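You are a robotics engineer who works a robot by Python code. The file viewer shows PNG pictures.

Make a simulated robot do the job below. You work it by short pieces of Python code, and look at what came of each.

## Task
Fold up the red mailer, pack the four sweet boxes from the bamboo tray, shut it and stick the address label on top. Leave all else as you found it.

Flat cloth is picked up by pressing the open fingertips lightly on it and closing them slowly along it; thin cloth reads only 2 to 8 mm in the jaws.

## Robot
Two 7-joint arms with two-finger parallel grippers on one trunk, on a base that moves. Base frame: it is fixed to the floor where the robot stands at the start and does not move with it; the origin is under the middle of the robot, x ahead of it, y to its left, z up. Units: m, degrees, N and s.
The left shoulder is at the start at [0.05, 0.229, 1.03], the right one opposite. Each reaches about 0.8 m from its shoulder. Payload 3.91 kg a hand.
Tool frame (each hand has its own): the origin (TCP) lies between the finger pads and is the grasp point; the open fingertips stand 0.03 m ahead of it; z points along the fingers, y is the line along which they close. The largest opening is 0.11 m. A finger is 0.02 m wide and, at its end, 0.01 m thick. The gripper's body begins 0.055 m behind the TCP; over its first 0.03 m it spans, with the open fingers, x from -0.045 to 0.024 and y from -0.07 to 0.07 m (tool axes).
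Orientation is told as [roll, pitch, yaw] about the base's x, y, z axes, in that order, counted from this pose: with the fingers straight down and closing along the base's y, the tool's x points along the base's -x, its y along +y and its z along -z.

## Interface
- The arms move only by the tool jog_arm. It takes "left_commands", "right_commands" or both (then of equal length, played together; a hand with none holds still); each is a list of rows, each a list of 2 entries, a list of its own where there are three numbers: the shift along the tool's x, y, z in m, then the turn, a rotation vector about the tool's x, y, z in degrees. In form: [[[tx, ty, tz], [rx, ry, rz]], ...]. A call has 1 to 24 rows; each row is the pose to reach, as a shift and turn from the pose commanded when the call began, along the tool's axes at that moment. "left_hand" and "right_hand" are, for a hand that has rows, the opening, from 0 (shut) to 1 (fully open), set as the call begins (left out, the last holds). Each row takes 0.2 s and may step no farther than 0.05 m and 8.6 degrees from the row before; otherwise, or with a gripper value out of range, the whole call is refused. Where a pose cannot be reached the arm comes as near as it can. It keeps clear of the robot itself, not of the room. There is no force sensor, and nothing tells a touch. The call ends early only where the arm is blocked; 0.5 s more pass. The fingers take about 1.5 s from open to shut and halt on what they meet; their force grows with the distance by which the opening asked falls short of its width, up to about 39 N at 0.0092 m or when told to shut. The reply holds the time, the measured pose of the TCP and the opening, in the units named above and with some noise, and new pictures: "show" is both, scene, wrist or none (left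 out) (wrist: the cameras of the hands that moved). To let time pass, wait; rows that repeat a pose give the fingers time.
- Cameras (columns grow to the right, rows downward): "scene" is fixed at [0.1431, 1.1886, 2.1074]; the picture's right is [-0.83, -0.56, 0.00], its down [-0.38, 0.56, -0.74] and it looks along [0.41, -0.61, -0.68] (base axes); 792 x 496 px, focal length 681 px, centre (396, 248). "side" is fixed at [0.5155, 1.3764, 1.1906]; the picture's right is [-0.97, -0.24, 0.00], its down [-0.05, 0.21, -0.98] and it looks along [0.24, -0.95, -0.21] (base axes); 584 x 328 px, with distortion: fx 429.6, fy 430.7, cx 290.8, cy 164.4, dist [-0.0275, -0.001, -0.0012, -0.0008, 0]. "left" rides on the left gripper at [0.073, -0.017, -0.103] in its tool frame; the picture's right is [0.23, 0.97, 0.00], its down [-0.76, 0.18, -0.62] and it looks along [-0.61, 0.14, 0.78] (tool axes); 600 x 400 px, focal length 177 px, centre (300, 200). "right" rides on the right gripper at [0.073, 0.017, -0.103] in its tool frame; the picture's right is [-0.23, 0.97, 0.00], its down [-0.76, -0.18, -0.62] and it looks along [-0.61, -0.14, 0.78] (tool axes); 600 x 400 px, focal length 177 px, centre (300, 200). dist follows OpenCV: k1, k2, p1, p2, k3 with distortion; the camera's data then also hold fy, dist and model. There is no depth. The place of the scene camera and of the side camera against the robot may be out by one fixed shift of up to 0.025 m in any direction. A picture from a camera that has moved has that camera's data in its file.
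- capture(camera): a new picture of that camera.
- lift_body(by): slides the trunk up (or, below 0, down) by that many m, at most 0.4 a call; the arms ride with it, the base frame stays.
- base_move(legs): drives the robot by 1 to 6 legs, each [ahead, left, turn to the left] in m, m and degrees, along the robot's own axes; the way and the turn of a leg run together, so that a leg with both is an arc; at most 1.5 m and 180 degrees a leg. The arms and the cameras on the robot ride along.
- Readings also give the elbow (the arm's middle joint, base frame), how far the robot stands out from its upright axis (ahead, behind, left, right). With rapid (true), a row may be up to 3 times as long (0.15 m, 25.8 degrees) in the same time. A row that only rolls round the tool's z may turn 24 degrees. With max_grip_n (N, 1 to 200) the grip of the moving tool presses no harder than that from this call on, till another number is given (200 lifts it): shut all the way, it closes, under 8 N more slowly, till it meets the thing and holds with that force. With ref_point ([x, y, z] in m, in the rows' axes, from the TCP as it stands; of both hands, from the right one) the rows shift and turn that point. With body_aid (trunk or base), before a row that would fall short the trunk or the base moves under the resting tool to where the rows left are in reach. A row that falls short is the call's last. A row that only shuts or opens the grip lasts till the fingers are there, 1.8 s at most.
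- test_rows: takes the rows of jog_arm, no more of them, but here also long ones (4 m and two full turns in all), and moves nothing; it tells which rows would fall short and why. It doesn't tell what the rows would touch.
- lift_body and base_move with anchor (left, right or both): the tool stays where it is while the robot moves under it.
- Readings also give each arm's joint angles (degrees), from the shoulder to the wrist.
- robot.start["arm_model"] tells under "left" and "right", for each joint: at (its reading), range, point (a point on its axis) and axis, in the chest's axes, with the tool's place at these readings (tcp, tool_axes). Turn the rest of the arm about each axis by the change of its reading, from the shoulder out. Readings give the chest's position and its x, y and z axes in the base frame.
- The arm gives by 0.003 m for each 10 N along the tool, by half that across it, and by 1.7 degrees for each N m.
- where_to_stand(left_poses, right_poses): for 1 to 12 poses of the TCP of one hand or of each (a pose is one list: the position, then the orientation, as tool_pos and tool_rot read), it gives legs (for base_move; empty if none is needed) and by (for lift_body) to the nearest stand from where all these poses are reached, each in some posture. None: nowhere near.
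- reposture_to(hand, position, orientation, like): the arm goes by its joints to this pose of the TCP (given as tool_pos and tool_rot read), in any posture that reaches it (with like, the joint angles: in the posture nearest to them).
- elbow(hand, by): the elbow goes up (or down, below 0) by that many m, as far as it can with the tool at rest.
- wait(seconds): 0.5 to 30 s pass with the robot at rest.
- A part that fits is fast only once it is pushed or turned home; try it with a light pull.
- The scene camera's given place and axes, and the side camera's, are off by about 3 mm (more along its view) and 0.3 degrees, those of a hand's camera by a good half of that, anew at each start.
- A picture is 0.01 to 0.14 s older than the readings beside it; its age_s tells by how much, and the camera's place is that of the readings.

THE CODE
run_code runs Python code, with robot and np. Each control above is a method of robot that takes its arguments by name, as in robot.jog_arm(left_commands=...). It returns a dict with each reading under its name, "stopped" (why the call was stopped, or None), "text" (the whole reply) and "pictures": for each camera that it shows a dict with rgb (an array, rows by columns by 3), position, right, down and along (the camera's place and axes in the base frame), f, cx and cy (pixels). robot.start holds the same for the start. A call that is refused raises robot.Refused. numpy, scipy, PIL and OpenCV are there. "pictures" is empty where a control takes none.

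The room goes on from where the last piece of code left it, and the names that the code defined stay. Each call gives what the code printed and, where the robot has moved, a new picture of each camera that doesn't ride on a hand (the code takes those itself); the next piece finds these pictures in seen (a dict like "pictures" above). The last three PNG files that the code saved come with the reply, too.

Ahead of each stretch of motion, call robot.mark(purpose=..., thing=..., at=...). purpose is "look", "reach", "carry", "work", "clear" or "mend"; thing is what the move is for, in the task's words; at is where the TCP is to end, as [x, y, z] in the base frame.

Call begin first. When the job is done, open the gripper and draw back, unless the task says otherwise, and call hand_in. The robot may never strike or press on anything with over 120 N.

Request:
begin()

```text
The code runs in /workdir/runs/start0.
time_s: 0.0
left_tool_pos: [0.4626, 0.0823, 0.9924]
left_tool_rot: [0.0, 0.1, -0.1]
left_finger_gap: 0.1097
left_joint angles: [94.1, 21.9, -67.3, 88.6, -86.5, 114.3, -111.8]
left_elbow: [0.3432, 0.3272, 1.0583]
right_tool_pos: [0.3748, -0.179, 1.043]
right_tool_rot: [0.0, 0.0, 0.0]
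right_finger_gap: 0.11
right_joint angles: [104.9, 43.6, -68.9, 109.0, -67.7, 115.2, -107.5]
right_elbow: [0.275, -0.4264, 1.0994]
trunk travel left (down, up): [-0.25, 0.253]
robot x, y, heading: [-0.0043, -0.0, 0.0]
stands out: [0.508, 0.295, 0.397, 0.497]
chest position: [-0.0005, -0.001, 1.0307]
chest axes: [[1.0, 0.0, 0.0], [0.0, 1.0, 0.0], [0.0, 0.0, 1.0]]
at 0 s; pictures: scene, side
```

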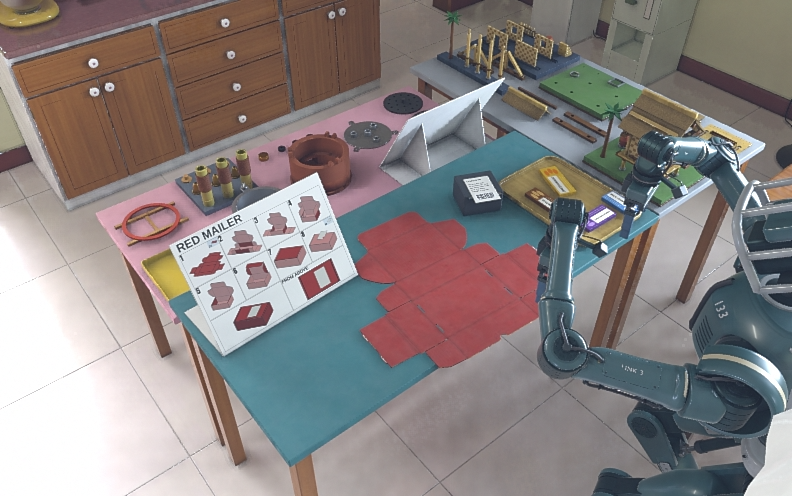

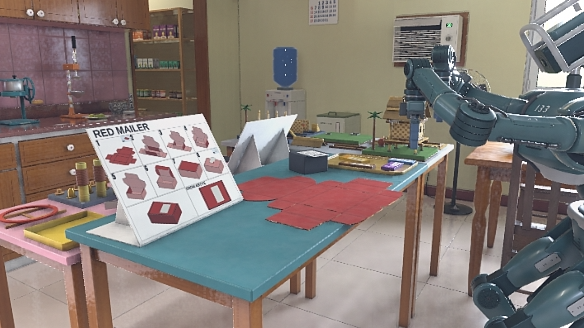

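```python
from PIL import Image
import cv2, json
print(robot.start.keys())
print({k:v for k,v in robot.start.items() if k not in('pictures','text')})
P={}
for c in ['scene','side','left','right']:
    r=robot.capture(camera=c)
    P[c]=r['pictures'][c]
    print(c,{k:v for k,v in P[c].items() if k!='rgb'})
def sv(a,name,crop=None,s=1):
    if isinstance(a,dict): a=a['rgb']
    if crop: a=a[crop[1]:crop[3],crop[0]:crop[2]]
    if s!=1: a=cv2.resize(a,None,fx=s,fy=s,interpolation=cv2.INTER_CUBIC)
    Image.fromarray(a).save(name)
sv(P['scene'],'a.png',(160,160,380,370),5)
sv(P['left'],'b.png',None,2)
sv(P['right'],'c.png',None,2)
```

```text
dict_keys(['stopped', 'text', 'time_s', 'left_tool_pos', 'left_tool_rot', 'left_finger_gap', 'left_joint angles', 'left_elbow', 'right_tool_pos', 'right_tool_rot', 'right_finger_gap', 'right_joint angles', 'right_elbow', 'trunk travel left (down, up)', 'robot x, y, heading', 'stands out', 'chest position', 'chest axes', 'pictures', 'arm_model'])
{'stopped': None, 'time_s': 0.0, 'left_tool_pos': [0.4626, 0.0823, 0.9924], 'left_tool_rot': [0.0, 0.1, -0.1], 'left_finger_gap': 0.1097, 'left_joint angles': [94.1, 21.9, -67.3, 88.6, -86.5, 114.3, -111.8], 'left_elbow': [0.3432, 0.3272, 1.0583], 'right_tool_pos': [0.3748, -0.179, 1.043], 'right_tool_rot': [0.0, 0.0, 0.0], 'right_finger_gap': 0.11, 'right_joint angles': [104.9, 43.6, -68.9, 109.0, -67.7, 115.2, -107.5], 'right_elbow': [0.275, -0.4264, 1.0994], 'trunk travel left (down, up)': [-0.25, 0.253], 'robot x, y, heading': [-0.0043, -0.0, 0.0], 'stands out': [0.508, 0.295, 0.397, 0.497], 'chest position': [-0.0005, -0.001, 1.0307], 'chest axes': [[1.0, 0.0, 0.0], [0.0, 1.0, 0.0], [0.0, 0.0, 1.0]], 'arm_model': {'left': {'at': [94.06, 21.85, -67.3, 88.56, -86.52, 114.26, -111.78], 'range':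 [[-66.0, 170.0], [-23.0, 147.0], [-147.0, 147.0], [2.0, 144.0], [-164.0, 164.0], [-115.0, 115.0], [-172.0, 172.0]], 'point': [[0.05, 0.1646, 0.0], [0.05, 0.229, 0.0], [0.1361, 0.2636, 0.0061], [0.3433, 0.3273, 0.0286], [0.3941, 0.2539, 0.0691], [0.4632, 0.0811, 0.1529], [0.4632, 0.0811, 0.0979]], 'axis': [[0.0, -1.0, 0.0], [-0.0708, 0.0, 0.9975], [-0.9258, -0.3722, -0.0657], [0.2086, -0.3582, -0.9101], [-0.3384, 0.8466, -0.4107], [0.9286, 0.3712, 0.0], [0.0, -0.0001, 1.0]], 'slides': [False, False, False, False, False, False, False], 'tcp': [0.4632, 0.0812, -0.0371], 'tool_axes': [[-1.0, -0.0001, 0.0], [-0.0001, 1.0, 0.0001], [0.0, 0.0001, -1.0]]}, 'right': {'at': [104.87, 43.58, -68.86, 109.0, -67.73, 115.16, -107.5], 'range': [[-66.0, 170.0], [-23.0, 147.0], [-147.0, 147.0], [2.0, 144.0], [-164.0, 164.0], [-115.0, 115.0], [-172.0, 172.0]], 'point': [[0.05, -0.1646, 0.0], [0.05, -0.229, 0.0], [0.1151, -0.2931, 0.0173], [0.2776, -0.4292, 0.0679], [0.3204, -0.355, 0.1156], [0.376, -0.1789, 0.2023], [0.376, -0.1789, 0.1473]], 'axis': [[0.0, -1.0, 0.0], [0.2566, 0.0, -0.9665], [0.7001, -0.6894, 0.1858], [-0.4796, -0.2613, 0.8377], [0.2722, 0.8632, 0.4251], [-0.9537, 0.3007, 0.0001], [-0.0001, -0.0001, -1.0]], 'slides': [False, False, False, False, False, False, False], 'tcp': [0.3759, -0.1789, 0.0123], 'tool_axes': [[-1.0, 0.0, 0.0001], [0.0, 1.0, -0.0001], [-0.0001, -0.0001, -1.0]]}}}
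scene {'position': array([0.1431, 1.1886, 2.1074]), 'right': array([-0.8272, -0.5618,  0.    ]), 'down': array([-0.3807,  0.5606, -0.7354]), 'along': array([ 0.4132, -0.6084, -0.6776]), 'f': 681.4, 'cx': 396.0, 'cy': 248.0, 'age_s': 0.024}
side {'position': array([0.5155, 1.3764, 1.1906]), 'right': array([-0.9703, -0.242 ,  0.    ]), 'down': array([-0.0514,  0.206 , -0.9772]), 'along': array([ 0.2364, -0.9482, -0.2123]), 'f': 429.6, 'cx': 290.8, 'cy': 164.4, 'fy': 430.7, 'dist': array([-0.0275, -0.001 , -0.0012, -0.0008,  0.    ]), 'model': 'radial', 'age_s': 0.048}
left {'position': array([0.3896, 0.0655, 1.0953]), 'right': array([-2.280e-01,  9.736e-01,  2.000e-04]), 'down': array([0.7623, 0.1784, 0.6221]), 'along': array([ 0.6057,  0.1419, -0.7829]), 'f': 176.6, 'cx': 300.0, 'cy': 200.0, 'age_s': 0.031}
right {'position': array([ 0.3039, -0.1604,  1.145 ]), 'right': array([ 0.2269,  0.974 , -0.001 ]), 'down': array([ 0.7618, -0.1768,  0.6232]), 'along': array([ 0.6067, -0.1421, -0.7821]), 'f': 176.6, 'cx': 300.0, 'cy': 200.0, 'age_s': 0.02}
at 0 s; pictures: a.png, b.png, c.png
```

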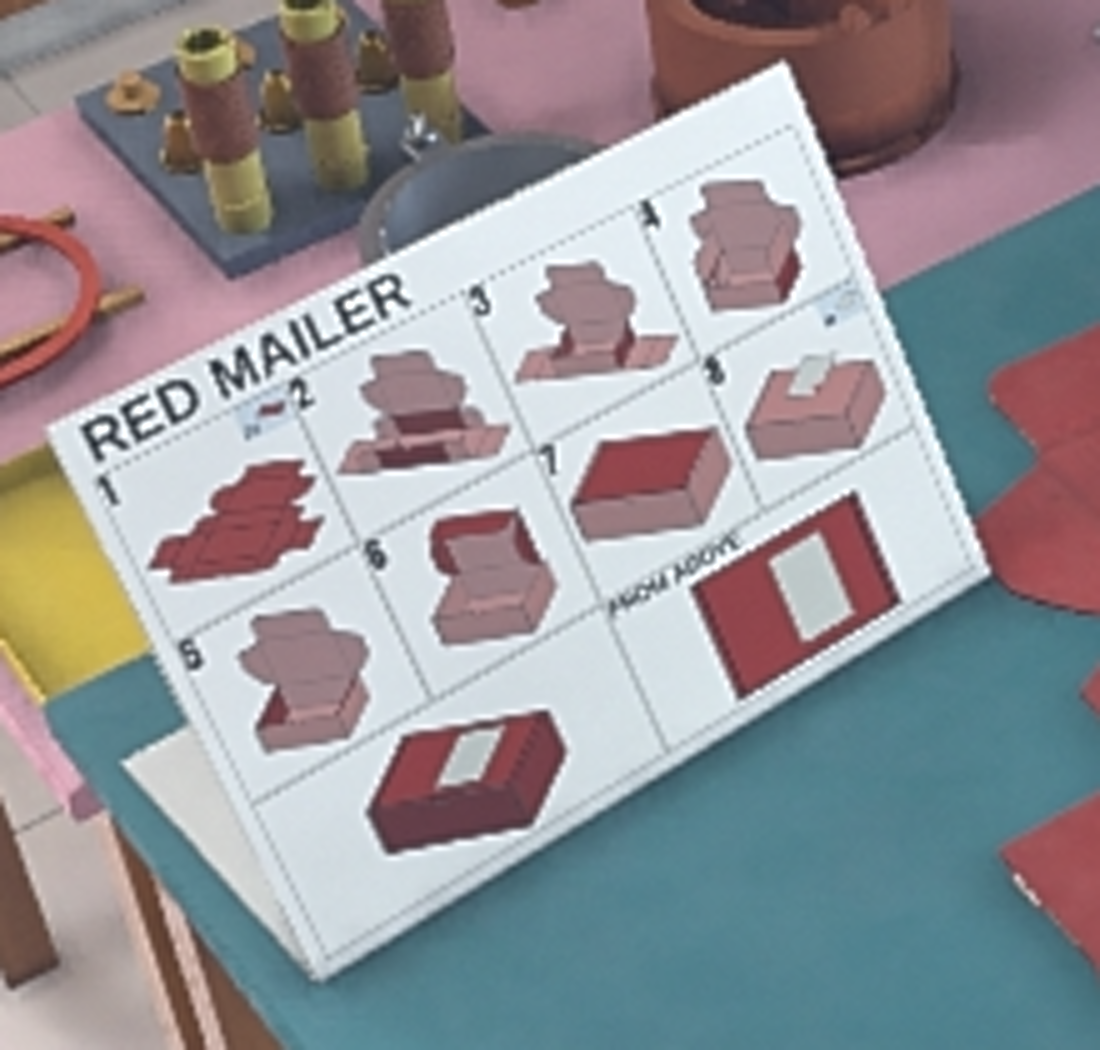

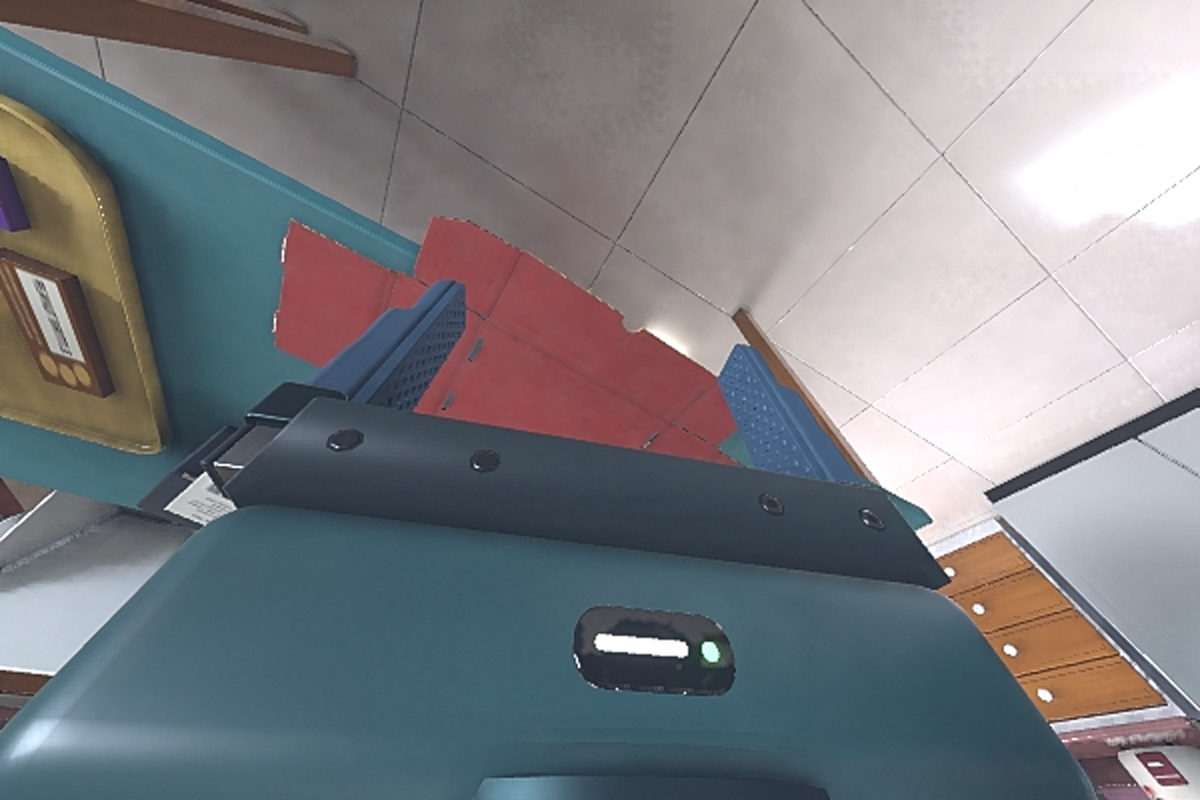

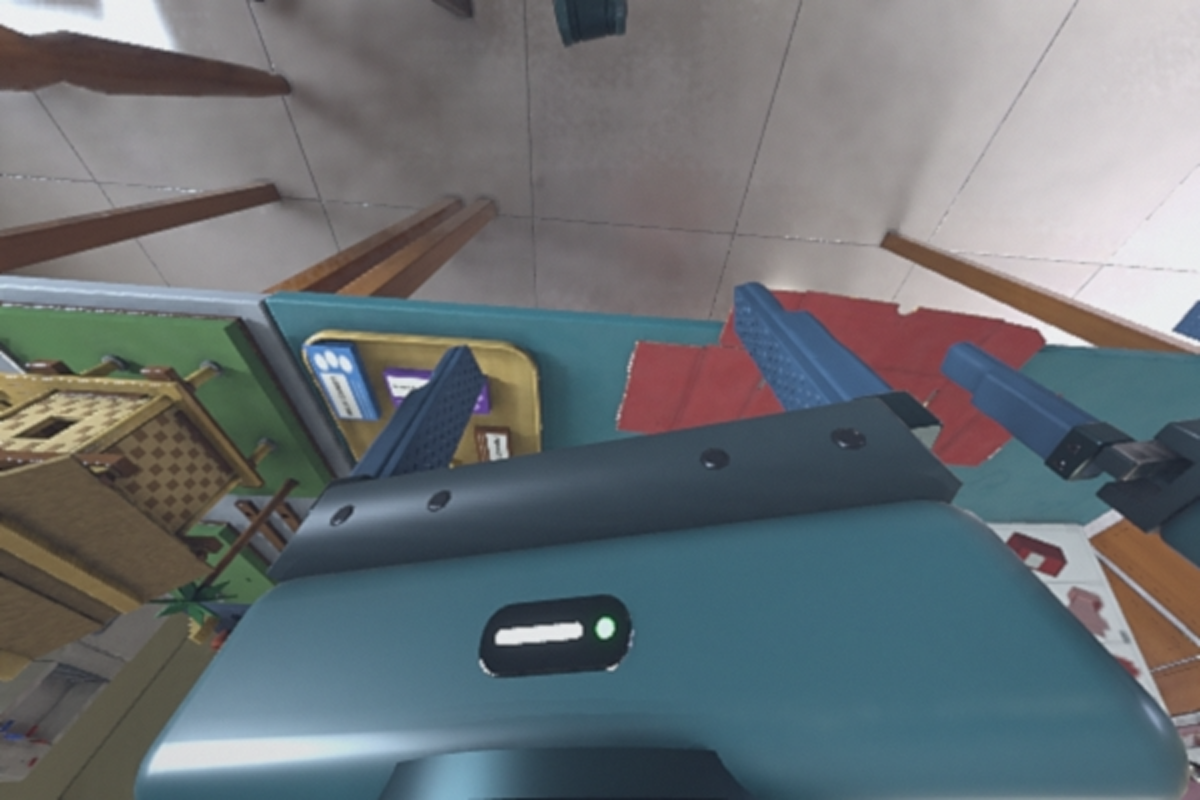

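```python
def avg(c,n=8):
    acc=None
    for i in range(n):
        p=robot.capture(camera=c)['pictures'][c]
        acc=p['rgb'].astype(np.float32) if acc is None else acc+p['rgb']
    p=dict(p); p['rgb']=np.clip(acc/n,0,255).round().astype(np.uint8)
    return p
S=avg('scene',10); D=avg('side',10)
src=np.float32([[170,245],[316.5,172.5],[358,275],[223.5,356]])
W,H=1500,1060
M=cv2.getPerspectiveTransform(src,np.float32([[0,0],[W,0],[W,H],[0,H]]))
sv(cv2.warpPerspective(S['rgb'],M,(W,H),flags=cv2.INTER_LANCZOS4),'a.png')
sv(S,'b.png',(340,130,660,380),4)
sv(D,'c.png',(80,100,440,260),4)
```

```text
at 0 s; pictures: a.png, b.png, c.png
```

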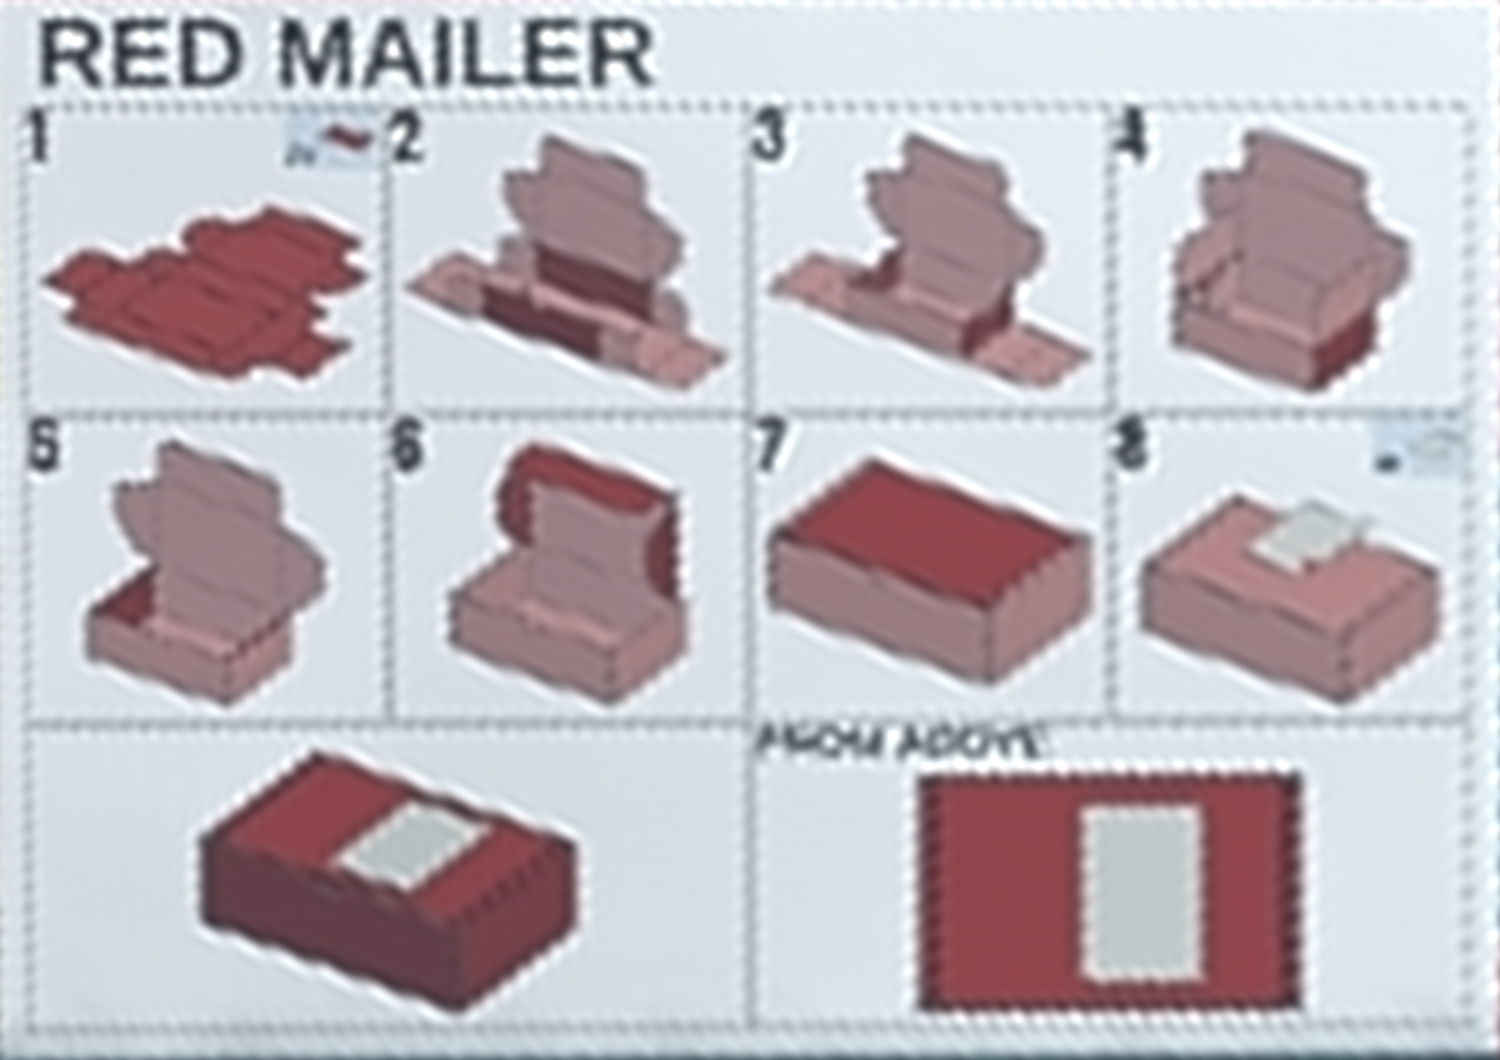

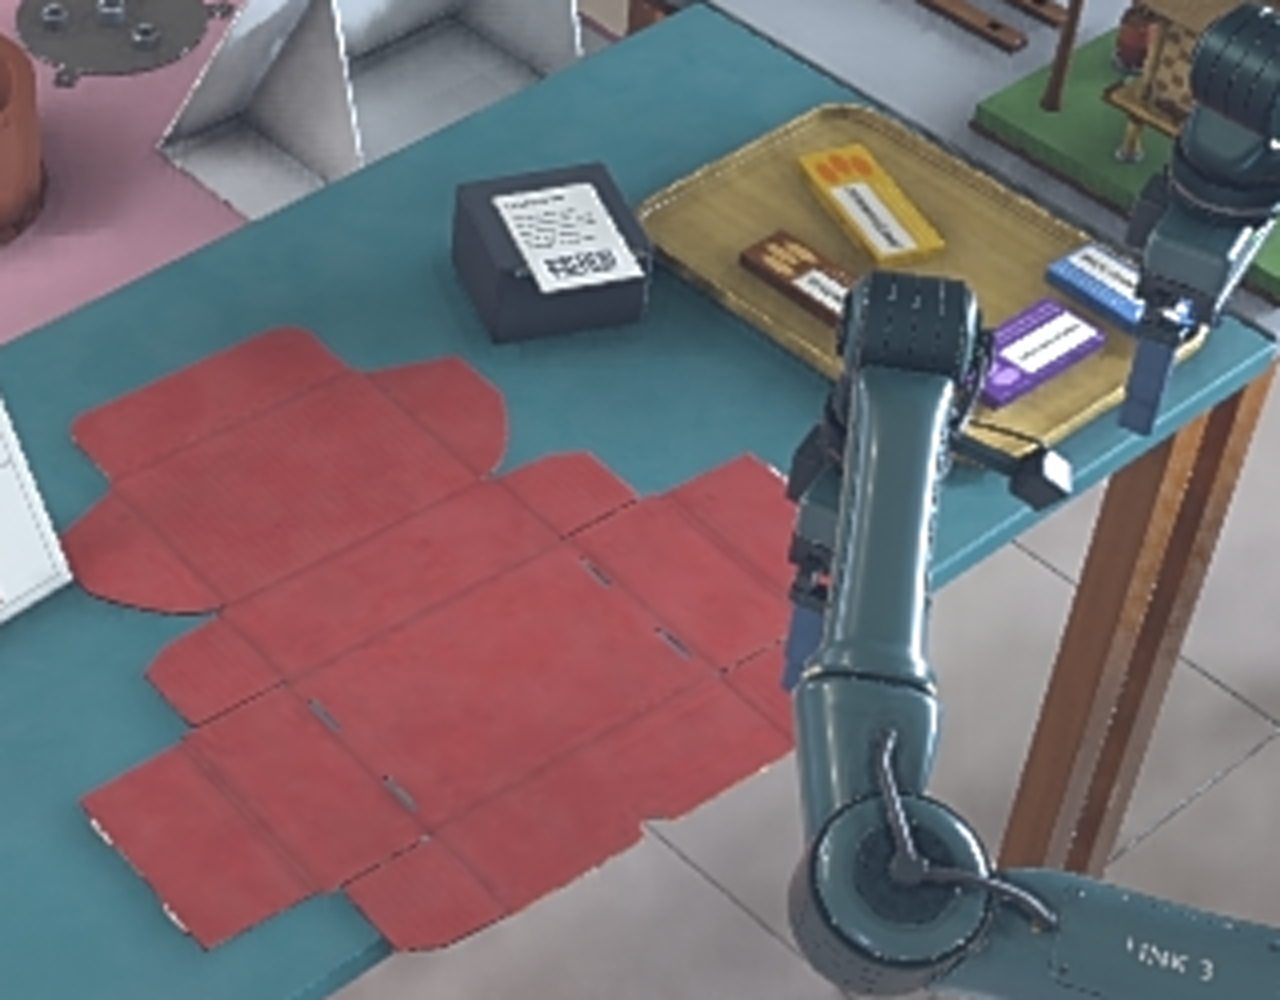

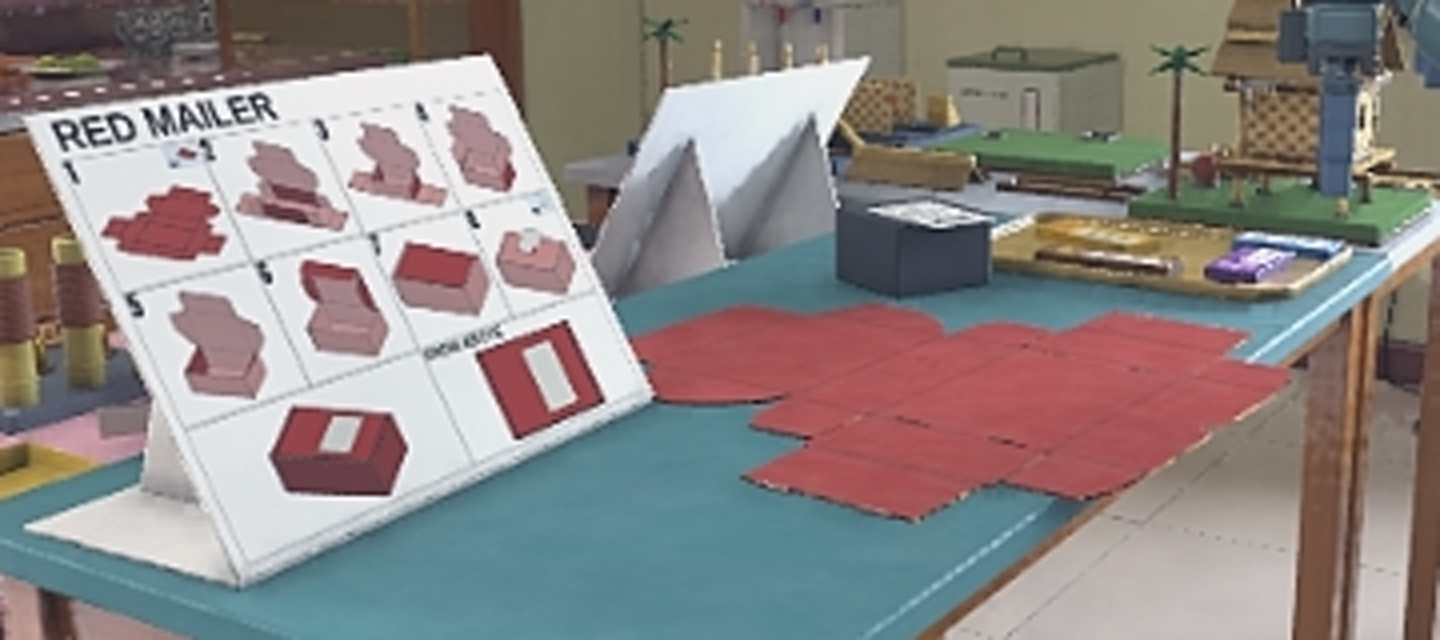

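```python
from scipy.optimize import least_squares
from scipy.spatial.transform import Rotation as Rot
L0=avg('left',6); R0=avg('right',6)
SH=np.zeros(3)
def campos(p,sh=None):
    sh=SH if sh is None else sh
    return np.array(p['position'])+(sh if p['f']>300 else 0)
def proj(p,X,sh=None):
    X=np.atleast_2d(X)-campos(p,sh)
    z=X@p['along']; x=X@p['right']/z; y=X@p['down']/z
    if 'dist' in p:
        k1,k2,p1,p2,k3=p['dist']; r2=x*x+y*y; g=1+k1*r2+k2*r2*r2+k3*r2**3
        x,y=x*g+2*p1*x*y+p2*(r2+2*x*x), y*g+p1*(r2+2*y*y)+2*p2*x*y
    return np.stack([p['cx']+p['f']*x,p['cy']+p.get('fy',p['f'])*y],-1)
def ray(p,uv):
    x=(uv[0]-p['cx'])/p['f']; y=(uv[1]-p['cy'])/p.get('fy',p['f'])
    if 'dist' in p:
        K=np.eye(3); x,y=cv2.undistortPoints(np.array([[[x,y]]]),K,np.array(p['dist']))[0,0]
    d=p['along']+x*p['right']+y*p['down']; return d/np.linalg.norm(d)
def onz(p,uv,z):
    d=ray(p,uv); o=campos(p); return o+d*(z-o[2])/d[2]
def tri(obs):
    A=np.zeros((3,3)); b=np.zeros(3)
    for p,uv in obs:
        d=ray(p,uv); Q=np.eye(3)-np.outer(d,d); w=(p['f']/(1.5 if p['f']>300 else .3))**2; A+=w*Q; b+=w*Q@campos(p)
    X=np.linalg.solve(A,b)
    return X,[np.round(proj(p,X)[0]-uv,1) for p,uv in obs]
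sc=lambda x,y:(S,np.array([340+x/4,130+y/4]))
sd=lambda x,y:(D,np.array([80+x/4,100+y/4]))
lf=lambda x,y:(L0,np.array([x/2,y/2]))
rt=lambda x,y:(R0,np.array([x/2,y/2]))
print(tri([lf(274,345),rt(617,430)]))
print(tri([lf(291,219),rt(636,341)]))
print(tri([lf(633,332),rt(908,314)]))
print(tri([sc(751,454),sd(1113,312)]))
print(tri([sc(80,802),sd(741,478)]))
print(tri([sc(207,948),sd(918,520)]))
print(tri([sc(428,835),sd(1047,449)]))
sv(L0,'a.png',(120,90,400,250),5)
sv(R0,'b.png',(290,130,540,250),5)
```

```text
(array([ 0.63989166, -0.21463519,  0.7828583 ]), [array([-0.4,  1. ]), array([-0. , -0.8])])
(array([ 0.51013129, -0.16557638,  0.77861922]), [array([-0.3,  0.8]), array([ 0. , -0.6])])
(array([0.54594595, 0.13526548, 0.77660678]), [array([-0.4,  0.8]), array([ 0.3, -0.8])])
(array([ 0.64516525, -0.22116306,  0.79221996]), [array([-0.5, -0.5]), array([1.2, 0.5])])
(array([0.84869308, 0.31317124, 0.79389935]), [array([-0.5, -0.4]), array([1.4, 0.6])])
(array([0.71703582, 0.36284389, 0.79486875]), [array([-0.3, -0.3]), array([0.8, 0.4])])
(array([0.65204088, 0.21658365, 0.79879421]), [array([-0.5, -0.5]), array([1.4, 0.6])])
at 0 s; pictures: a.png, b.png
```

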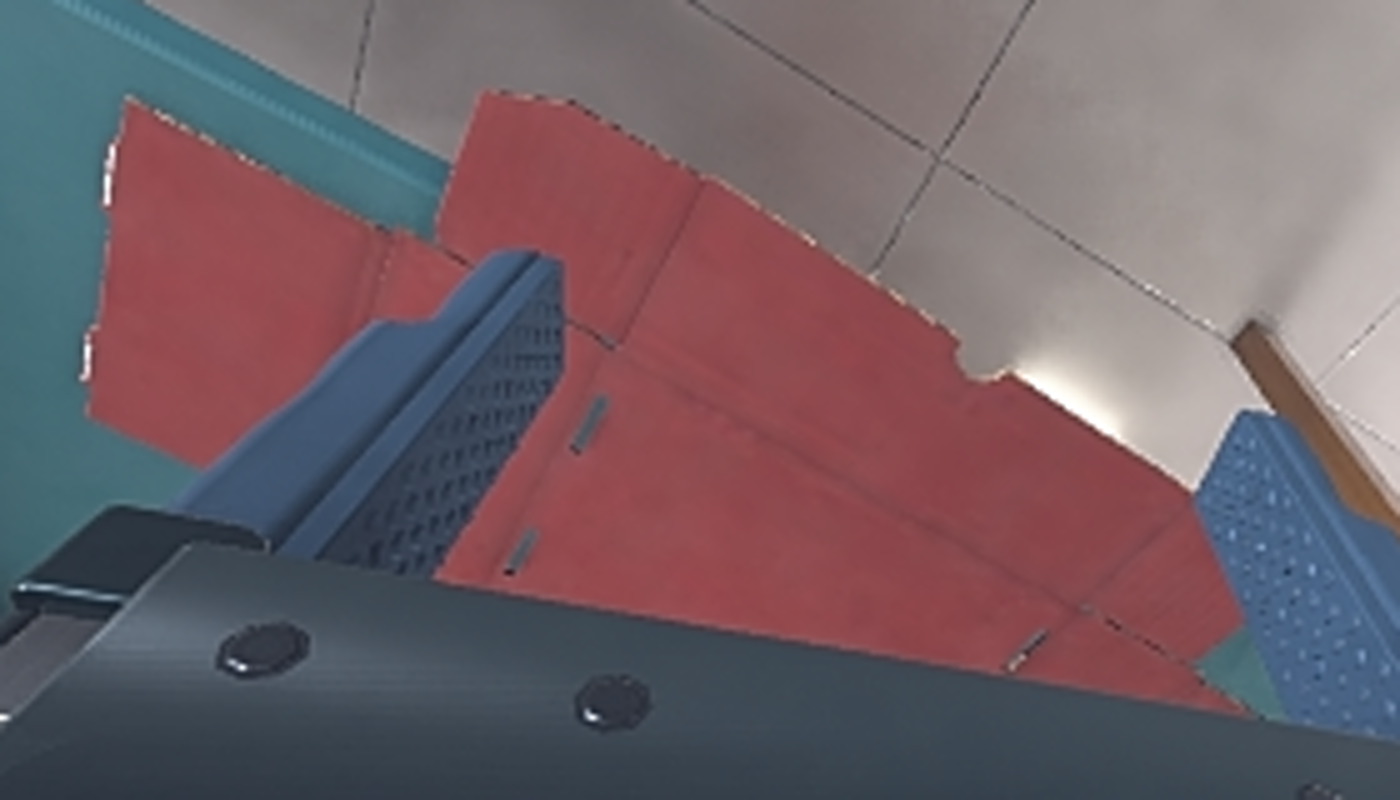

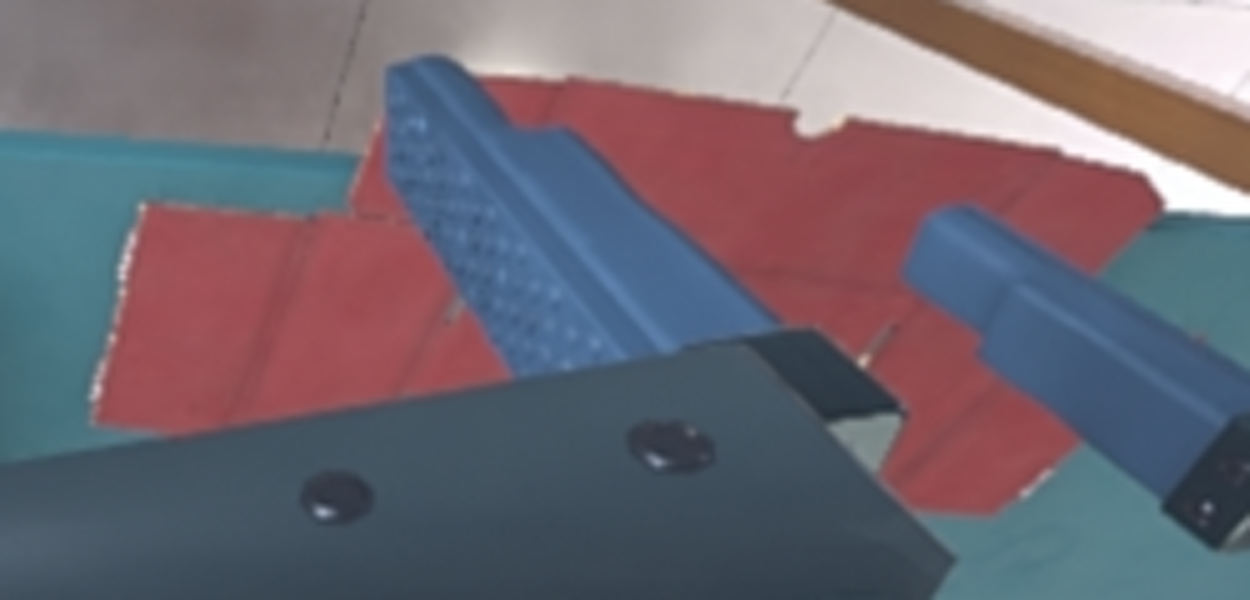

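```python
lf=lambda x,y:('L',np.array([120+x/5,90+y/5]))
rt=lambda x,y:('R',np.array([290+x/5,130+y/5]))
sc=lambda x,y:('S',np.array([340+x/4,130+y/4]))
sd=lambda x,y:('D',np.array([80+x/4,100+y/4]))
pts=[
 [lf(86,413),rt(92,423),sc(751,454),sd(1113,312)],
 [lf(128,96),rt(140,204),sd(1250,333)],
 [lf(612,347),sc(724,673)],
 [lf(1083,607),sc(428,835)],
 [lf(702,177),rt(567,80)],
 [lf(1015,372),rt(849,118),sc(641,832)],
 [lf(957,341),rt(797,111),sc(668,819)],
 [lf(588,424),sc(674,642)],
 [lf(520,553),sc(597,572)],
 [lf(1026,652),sc(400,793),rt(878,345)],
 [sc(80,802),sd(741,478),rt(997,514)],
 [sc(207,948),sd(918,520)],
 [lf(484,91),sd(1292,371)],
 [sc(392,950),rt(1164,205)],
 [sc(145,673),sd(750,427)],
 [sc(343,886),lf(1198,668),sd(1003,484)],
]
cams={'S':S,'D':D,'L':L0,'R':R0}
def mod(p,dp,dr):
    q=dict(p); R=Rot.from_rotvec(dr).as_matrix()
    for k in('right','down','along'): q[k]=R@p[k]
    q['position']=p['position']+dp; return q
X0=np.array([onz(cams[o[0][0]],o[0][1],0.78)[:2] for o in pts])
def unpack(v):
    sh=v[:3]; z=v[3]; c=v[4:28].reshape(4,6); X=v[28:].reshape(-1,2); return sh,z,c,X
def res(v):
    sh,z,c,X=unpack(v); r=list(sh/0.015)
    cc={}
    for i,k in enumerate('SDLR'):
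        cc[k]=mod(cams[k],c[i,:3],c[i,3:]); s=1 if i<2 else .55
        r+=list(c[i,:3]/(0.002*s))+list(c[i,3:]/(np.radians(.2)*s))
    for o,x in zip(pts,X):
        for k,uv in o: r+=list((proj(cc[k],[*x,z],sh)[0]-uv)/0.5)
    return np.array(r)
sol=least_squares(res,np.r_[0,0,0,.78,np.zeros(24),X0.ravel()],loss='soft_l1')
sh,z,c,X=unpack(sol.x); print(sh,z); print(np.round(c[:,:3],4),np.round(np.degrees(c[:,3:]),2)); print(np.round(X,4)); print(np.round(res(sol.x)[27:],1))
cov=np.linalg.inv(sol.jac.T@sol.jac); print(np.sqrt(np.diag(cov))[:4])
SH=sh.copy(); CC={'scene':c[0].copy(),'side':c[1].copy()}; ZT=z
S2=mod(S,c[0,:3],c[0,3:]); D2=mod(D,c[1,:3],c[1,3:])
def top(p,z,x0,x1,y0,y1,res=0.0007,grid=0.05):
    xs=np.arange(x1,x0,-res); ys=np.arange(y1,y0,-res)
    Xg,Yg=np.meshgrid(xs,ys,indexing='ij')
    uv=proj(p,np.stack([Xg.ravel(),Yg.ravel(),np.full(Xg.size,z)],1)).reshape(*Xg.shape,2).astype(np.float32)-.5
    im=cv2.remap(p['rgb'],uv[...,0],uv[...,1],cv2.INTER_CUBIC)
    if grid:
      for x in np.arange(np.ceil(x0/grid)*grid,x1,grid):
        r=int((x1-x)/res); cv2.putText(im,'%.2f'%x,(0,r),0,.45,(255,255,0),1)
        for y in np.arange(np.ceil(y0/grid)*grid,y1,grid):
            cv2.drawMarker(im,(int((y1-y)/res),r),(255,255,0),0,7,1)
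      for y in np.arange(np.ceil(y0/grid)*grid,y1,grid): cv2.putText(im,'%.2f'%y,(int((y1-y)/res)-15,12),0,.45,(255,255,0),1)
    return im
sv(top(S2,ZT,0.3,1.3,-0.7,0.7,0.001),'a.png')
```

```text
[-0.0051538  -0.00017153 -0.01434689] 0.781950613654516
[[-0.0001 -0.0002 -0.0001]
 [ 0.      0.0002 -0.0001]
 [ 0.0011 -0.0003 -0.0001]
 [-0.001   0.0003  0.0002]] [[ 0.02 -0.01  0.12]
 [-0.03  0.03 -0.11]
 [-0.06 -0.01  0.01]
 [ 0.18  0.03  0.02]]
[[ 0.6397 -0.2143]
 [ 0.5091 -0.1636]
 [ 0.5607 -0.0086]
 [ 0.6478  0.2157]
 [ 0.4912  0.0199]
 [ 0.5377  0.1435]
 [ 0.5295  0.1202]
 [ 0.5984 -0.0169]
 [ 0.6733 -0.0461]
 [ 0.6804  0.198 ]
 [ 0.8434  0.316 ]
 [ 0.7117  0.3653]
 [ 0.4801 -0.051 ]
 [ 0.6203  0.3025]
 [ 0.8722  0.2041]
 [ 0.6696  0.2829]]
[ 0.2  0.2 -0.5 -0.5 -0.3 -0.2  0.5  0.  -0.7  1.   0.7 -0.4  2.4  0.4
 -0.2 -0.8 -2.2  0.1  0.5  0.7  0.6 -0.5  0.6  0.3 -1.2 -0.5 -2.1  0.9
  0.4 -0.2  0.4  2.5  0.4  0.6 -0.1  0.2  1.6 -0.1 -0.   0.1  0.1  0.1
 -0.1 -0.6 -0.6 -0.1  0.6 -0.8 -0.3  0.2 -0.7  0.3 -0.4 -0.8  0.4  0.3
  0.2 -0.3  0.3 -0.  -0.3  0.5  0.2 -0.5 -1.7 -0.8  0.7 -1.3  1.4  0.9
  0.3  0.3 -0.4 -0.4 -0.8  1.6 -1.2 -2.1 -0.1 -0.2]
[0.00430272 0.00838419 0.00455942 0.00253495]
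at 0 s; pictures: a.png
```

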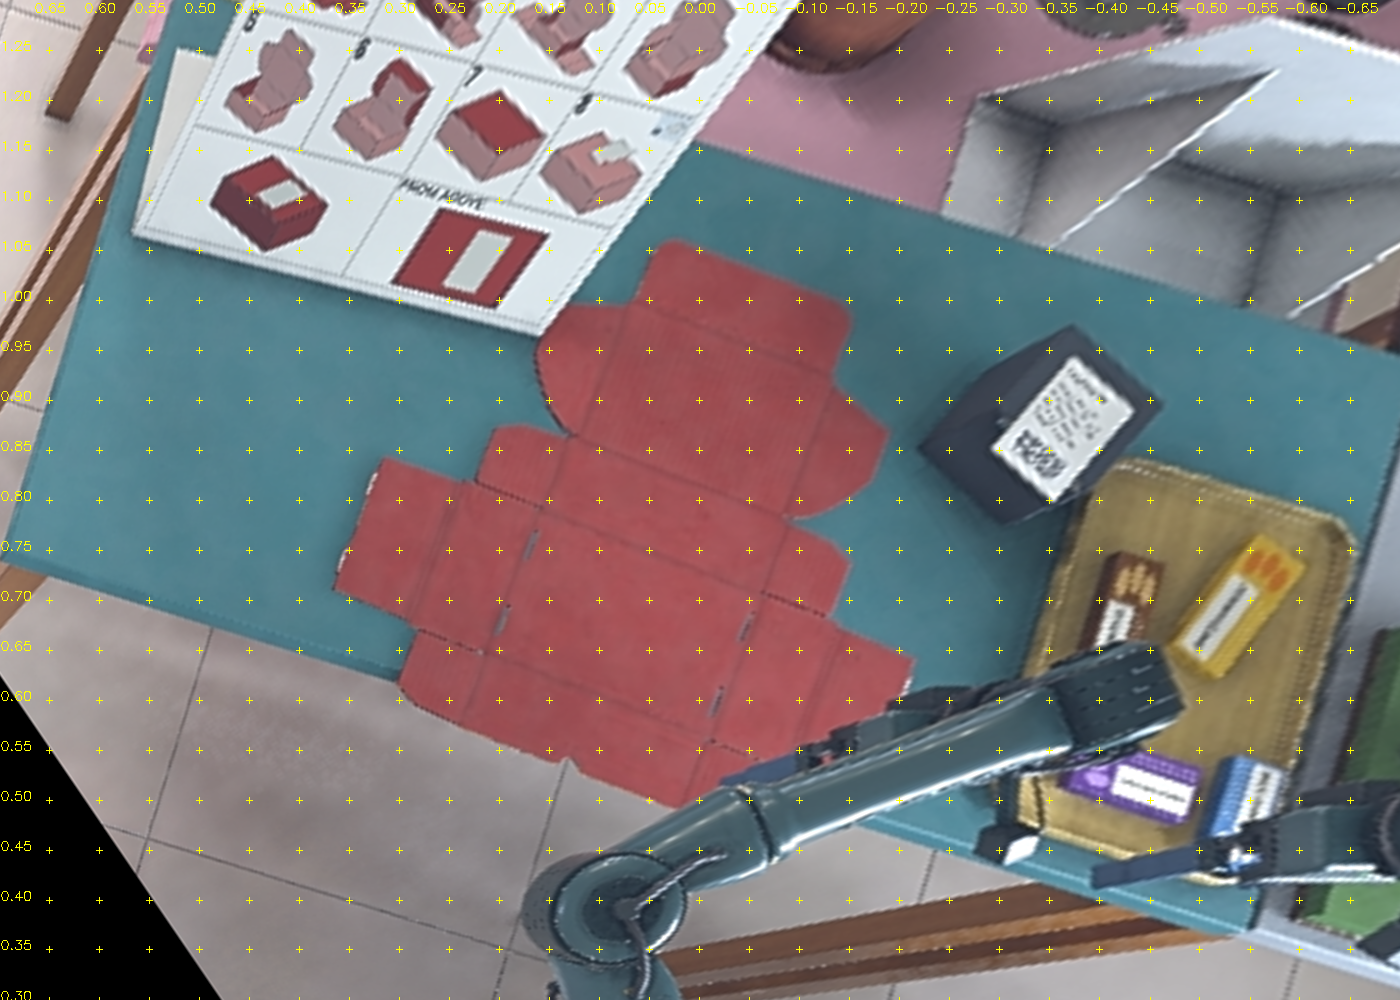

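```python
def frame(ox,oy,deg,z=None):
    T=np.eye(4); T[:3,:3]=Rot.from_euler('z',deg,degrees=True).as_matrix(); T[:3,3]=[ox,oy,ZT if z is None else z]; return T
def W_(T,X): return np.asarray(X)@T[:3,:3].T+T[:3,3]
def B_(T,X): return (np.asarray(X)-T[:3,3])@T[:3,:3]
def topf(p,T,z,x0,x1,y0,y1,res=0.0005,grid=0.05):
    xs=x1-(np.arange(int((x1-x0)/res))+.5)*res; ys=y1-(np.arange(int((y1-y0)/res))+.5)*res
    Xg,Yg=np.meshgrid(xs,ys,indexing='ij')
    Pw=W_(T,np.stack([Xg.ravel(),Yg.ravel(),np.full(Xg.size,z)],1))
    uv=proj(p,Pw).reshape(*Xg.shape,2).astype(np.float32)-.5
    uv[((Pw-campos(p))@p['along']<=0).reshape(Xg.shape)]=-10
    im=cv2.remap(p['rgb'],uv[...,0],uv[...,1],cv2.INTER_CUBIC)
    if grid:
      for x in np.arange(np.ceil(x0/grid)*grid,x1,grid):
        r=int((x1-x)/res); cv2.putText(im,'%.2f'%x,(0,r),0,.45,(255,255,0),1)
        for y in np.arange(np.ceil(y0/grid)*grid,y1,grid):
            cv2.drawMarker(im,(int((y1-y)/res),r),(255,255,0),0,7,1)
      for y in np.arange(np.ceil(y0/grid)*grid,y1,grid): cv2.putText(im,'%.2f'%y,(int((y1-y)/res)-15,12),0,.45,(255,255,0),1)
    return im
TB=frame(0.680,0.076,-21.0)
sv(topf(S2,TB,0,-0.2,0.4,-0.35,0.35),'a.png')
L2=mod(L0,c[2,:3],c[2,3:])
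sv(topf(L2,TB,0,-0.2,0.1,-0.35,0.35),'b.png')
sv(topf(D2,TB,0,-0.2,0.4,-0.35,0.35),'c.png')
```

```text
at 0 s; pictures: a.png, b.png, c.png
```

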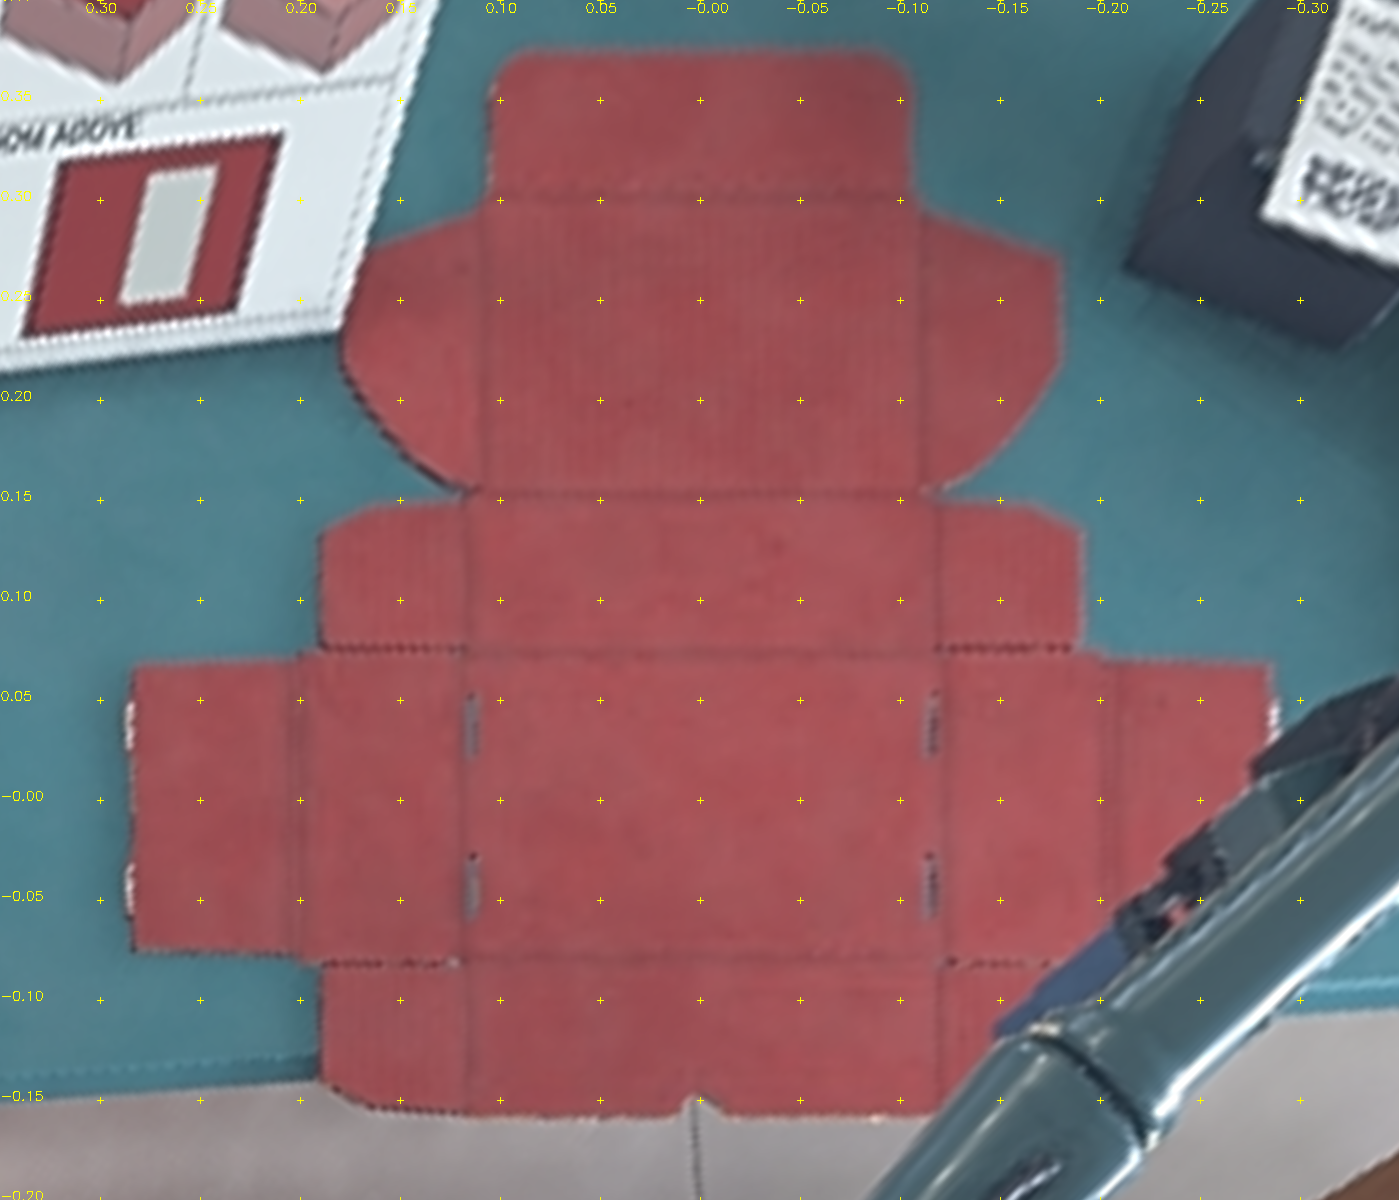

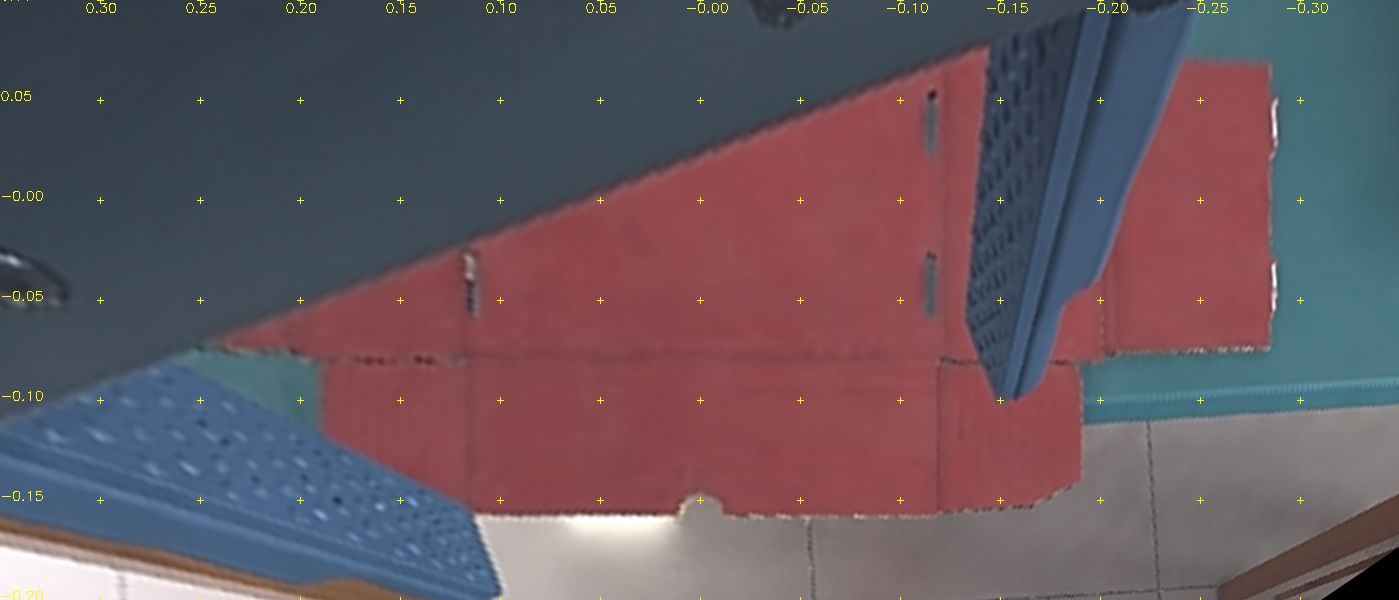

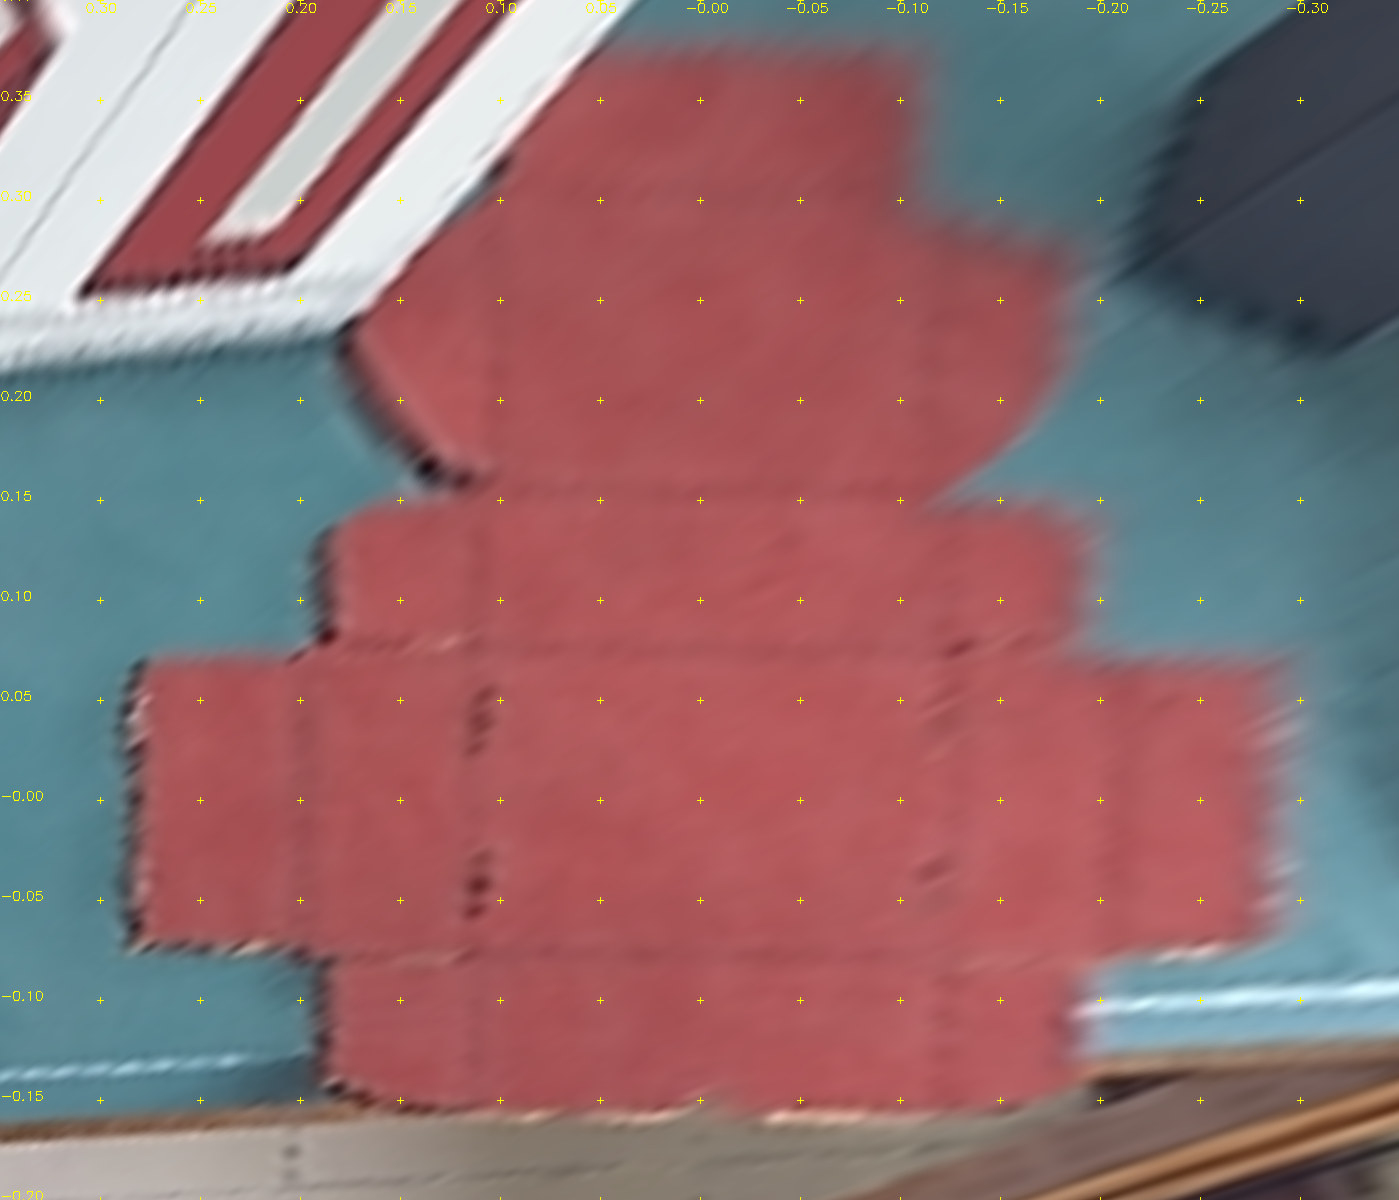

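```python
TB=frame(*W_(TB,[-0.002,-0.001,0])[:2],-21.0)
R00=np.diag([-1.,1,-1])
def rpy2R(r): return Rot.from_euler('xyz',r,degrees=True).as_matrix()@R00
def R2rpy(R): return Rot.from_matrix(R@R00.T).as_euler('xyz',degrees=True)
st=robot.capture(camera='left')
print(st.keys())
def toolT(r,h):
    T=np.eye(4); T[:3,:3]=rpy2R(r[h+'_tool_rot']); T[:3,3]=r[h+'_tool_pos']; return T
TL=toolT(robot.start,'left')
# plane x=+0.01 of tool: frame with X=-toolz.., show
F=np.eye(4); F[:3,0]=-TL[:3,2]; F[:3,1]=TL[:3,1]; F[:3,2]=np.cross(F[:3,0],F[:3,1]); F[:3,3]=W_(TL,[0.01,0,0])
sv(topf(L0,F,0,-0.04,0.07,-0.1,0.1,0.00015,0.01),'a.png')
sv(S,'b.png',(440,140,640,260),7)
sv(R0,'c.png',(130,150,290,250),8)
```

```text
dict_keys(['stopped', 'text', 'taken', 'pictures'])
at 0 s; pictures: a.png, b.png, c.png
```

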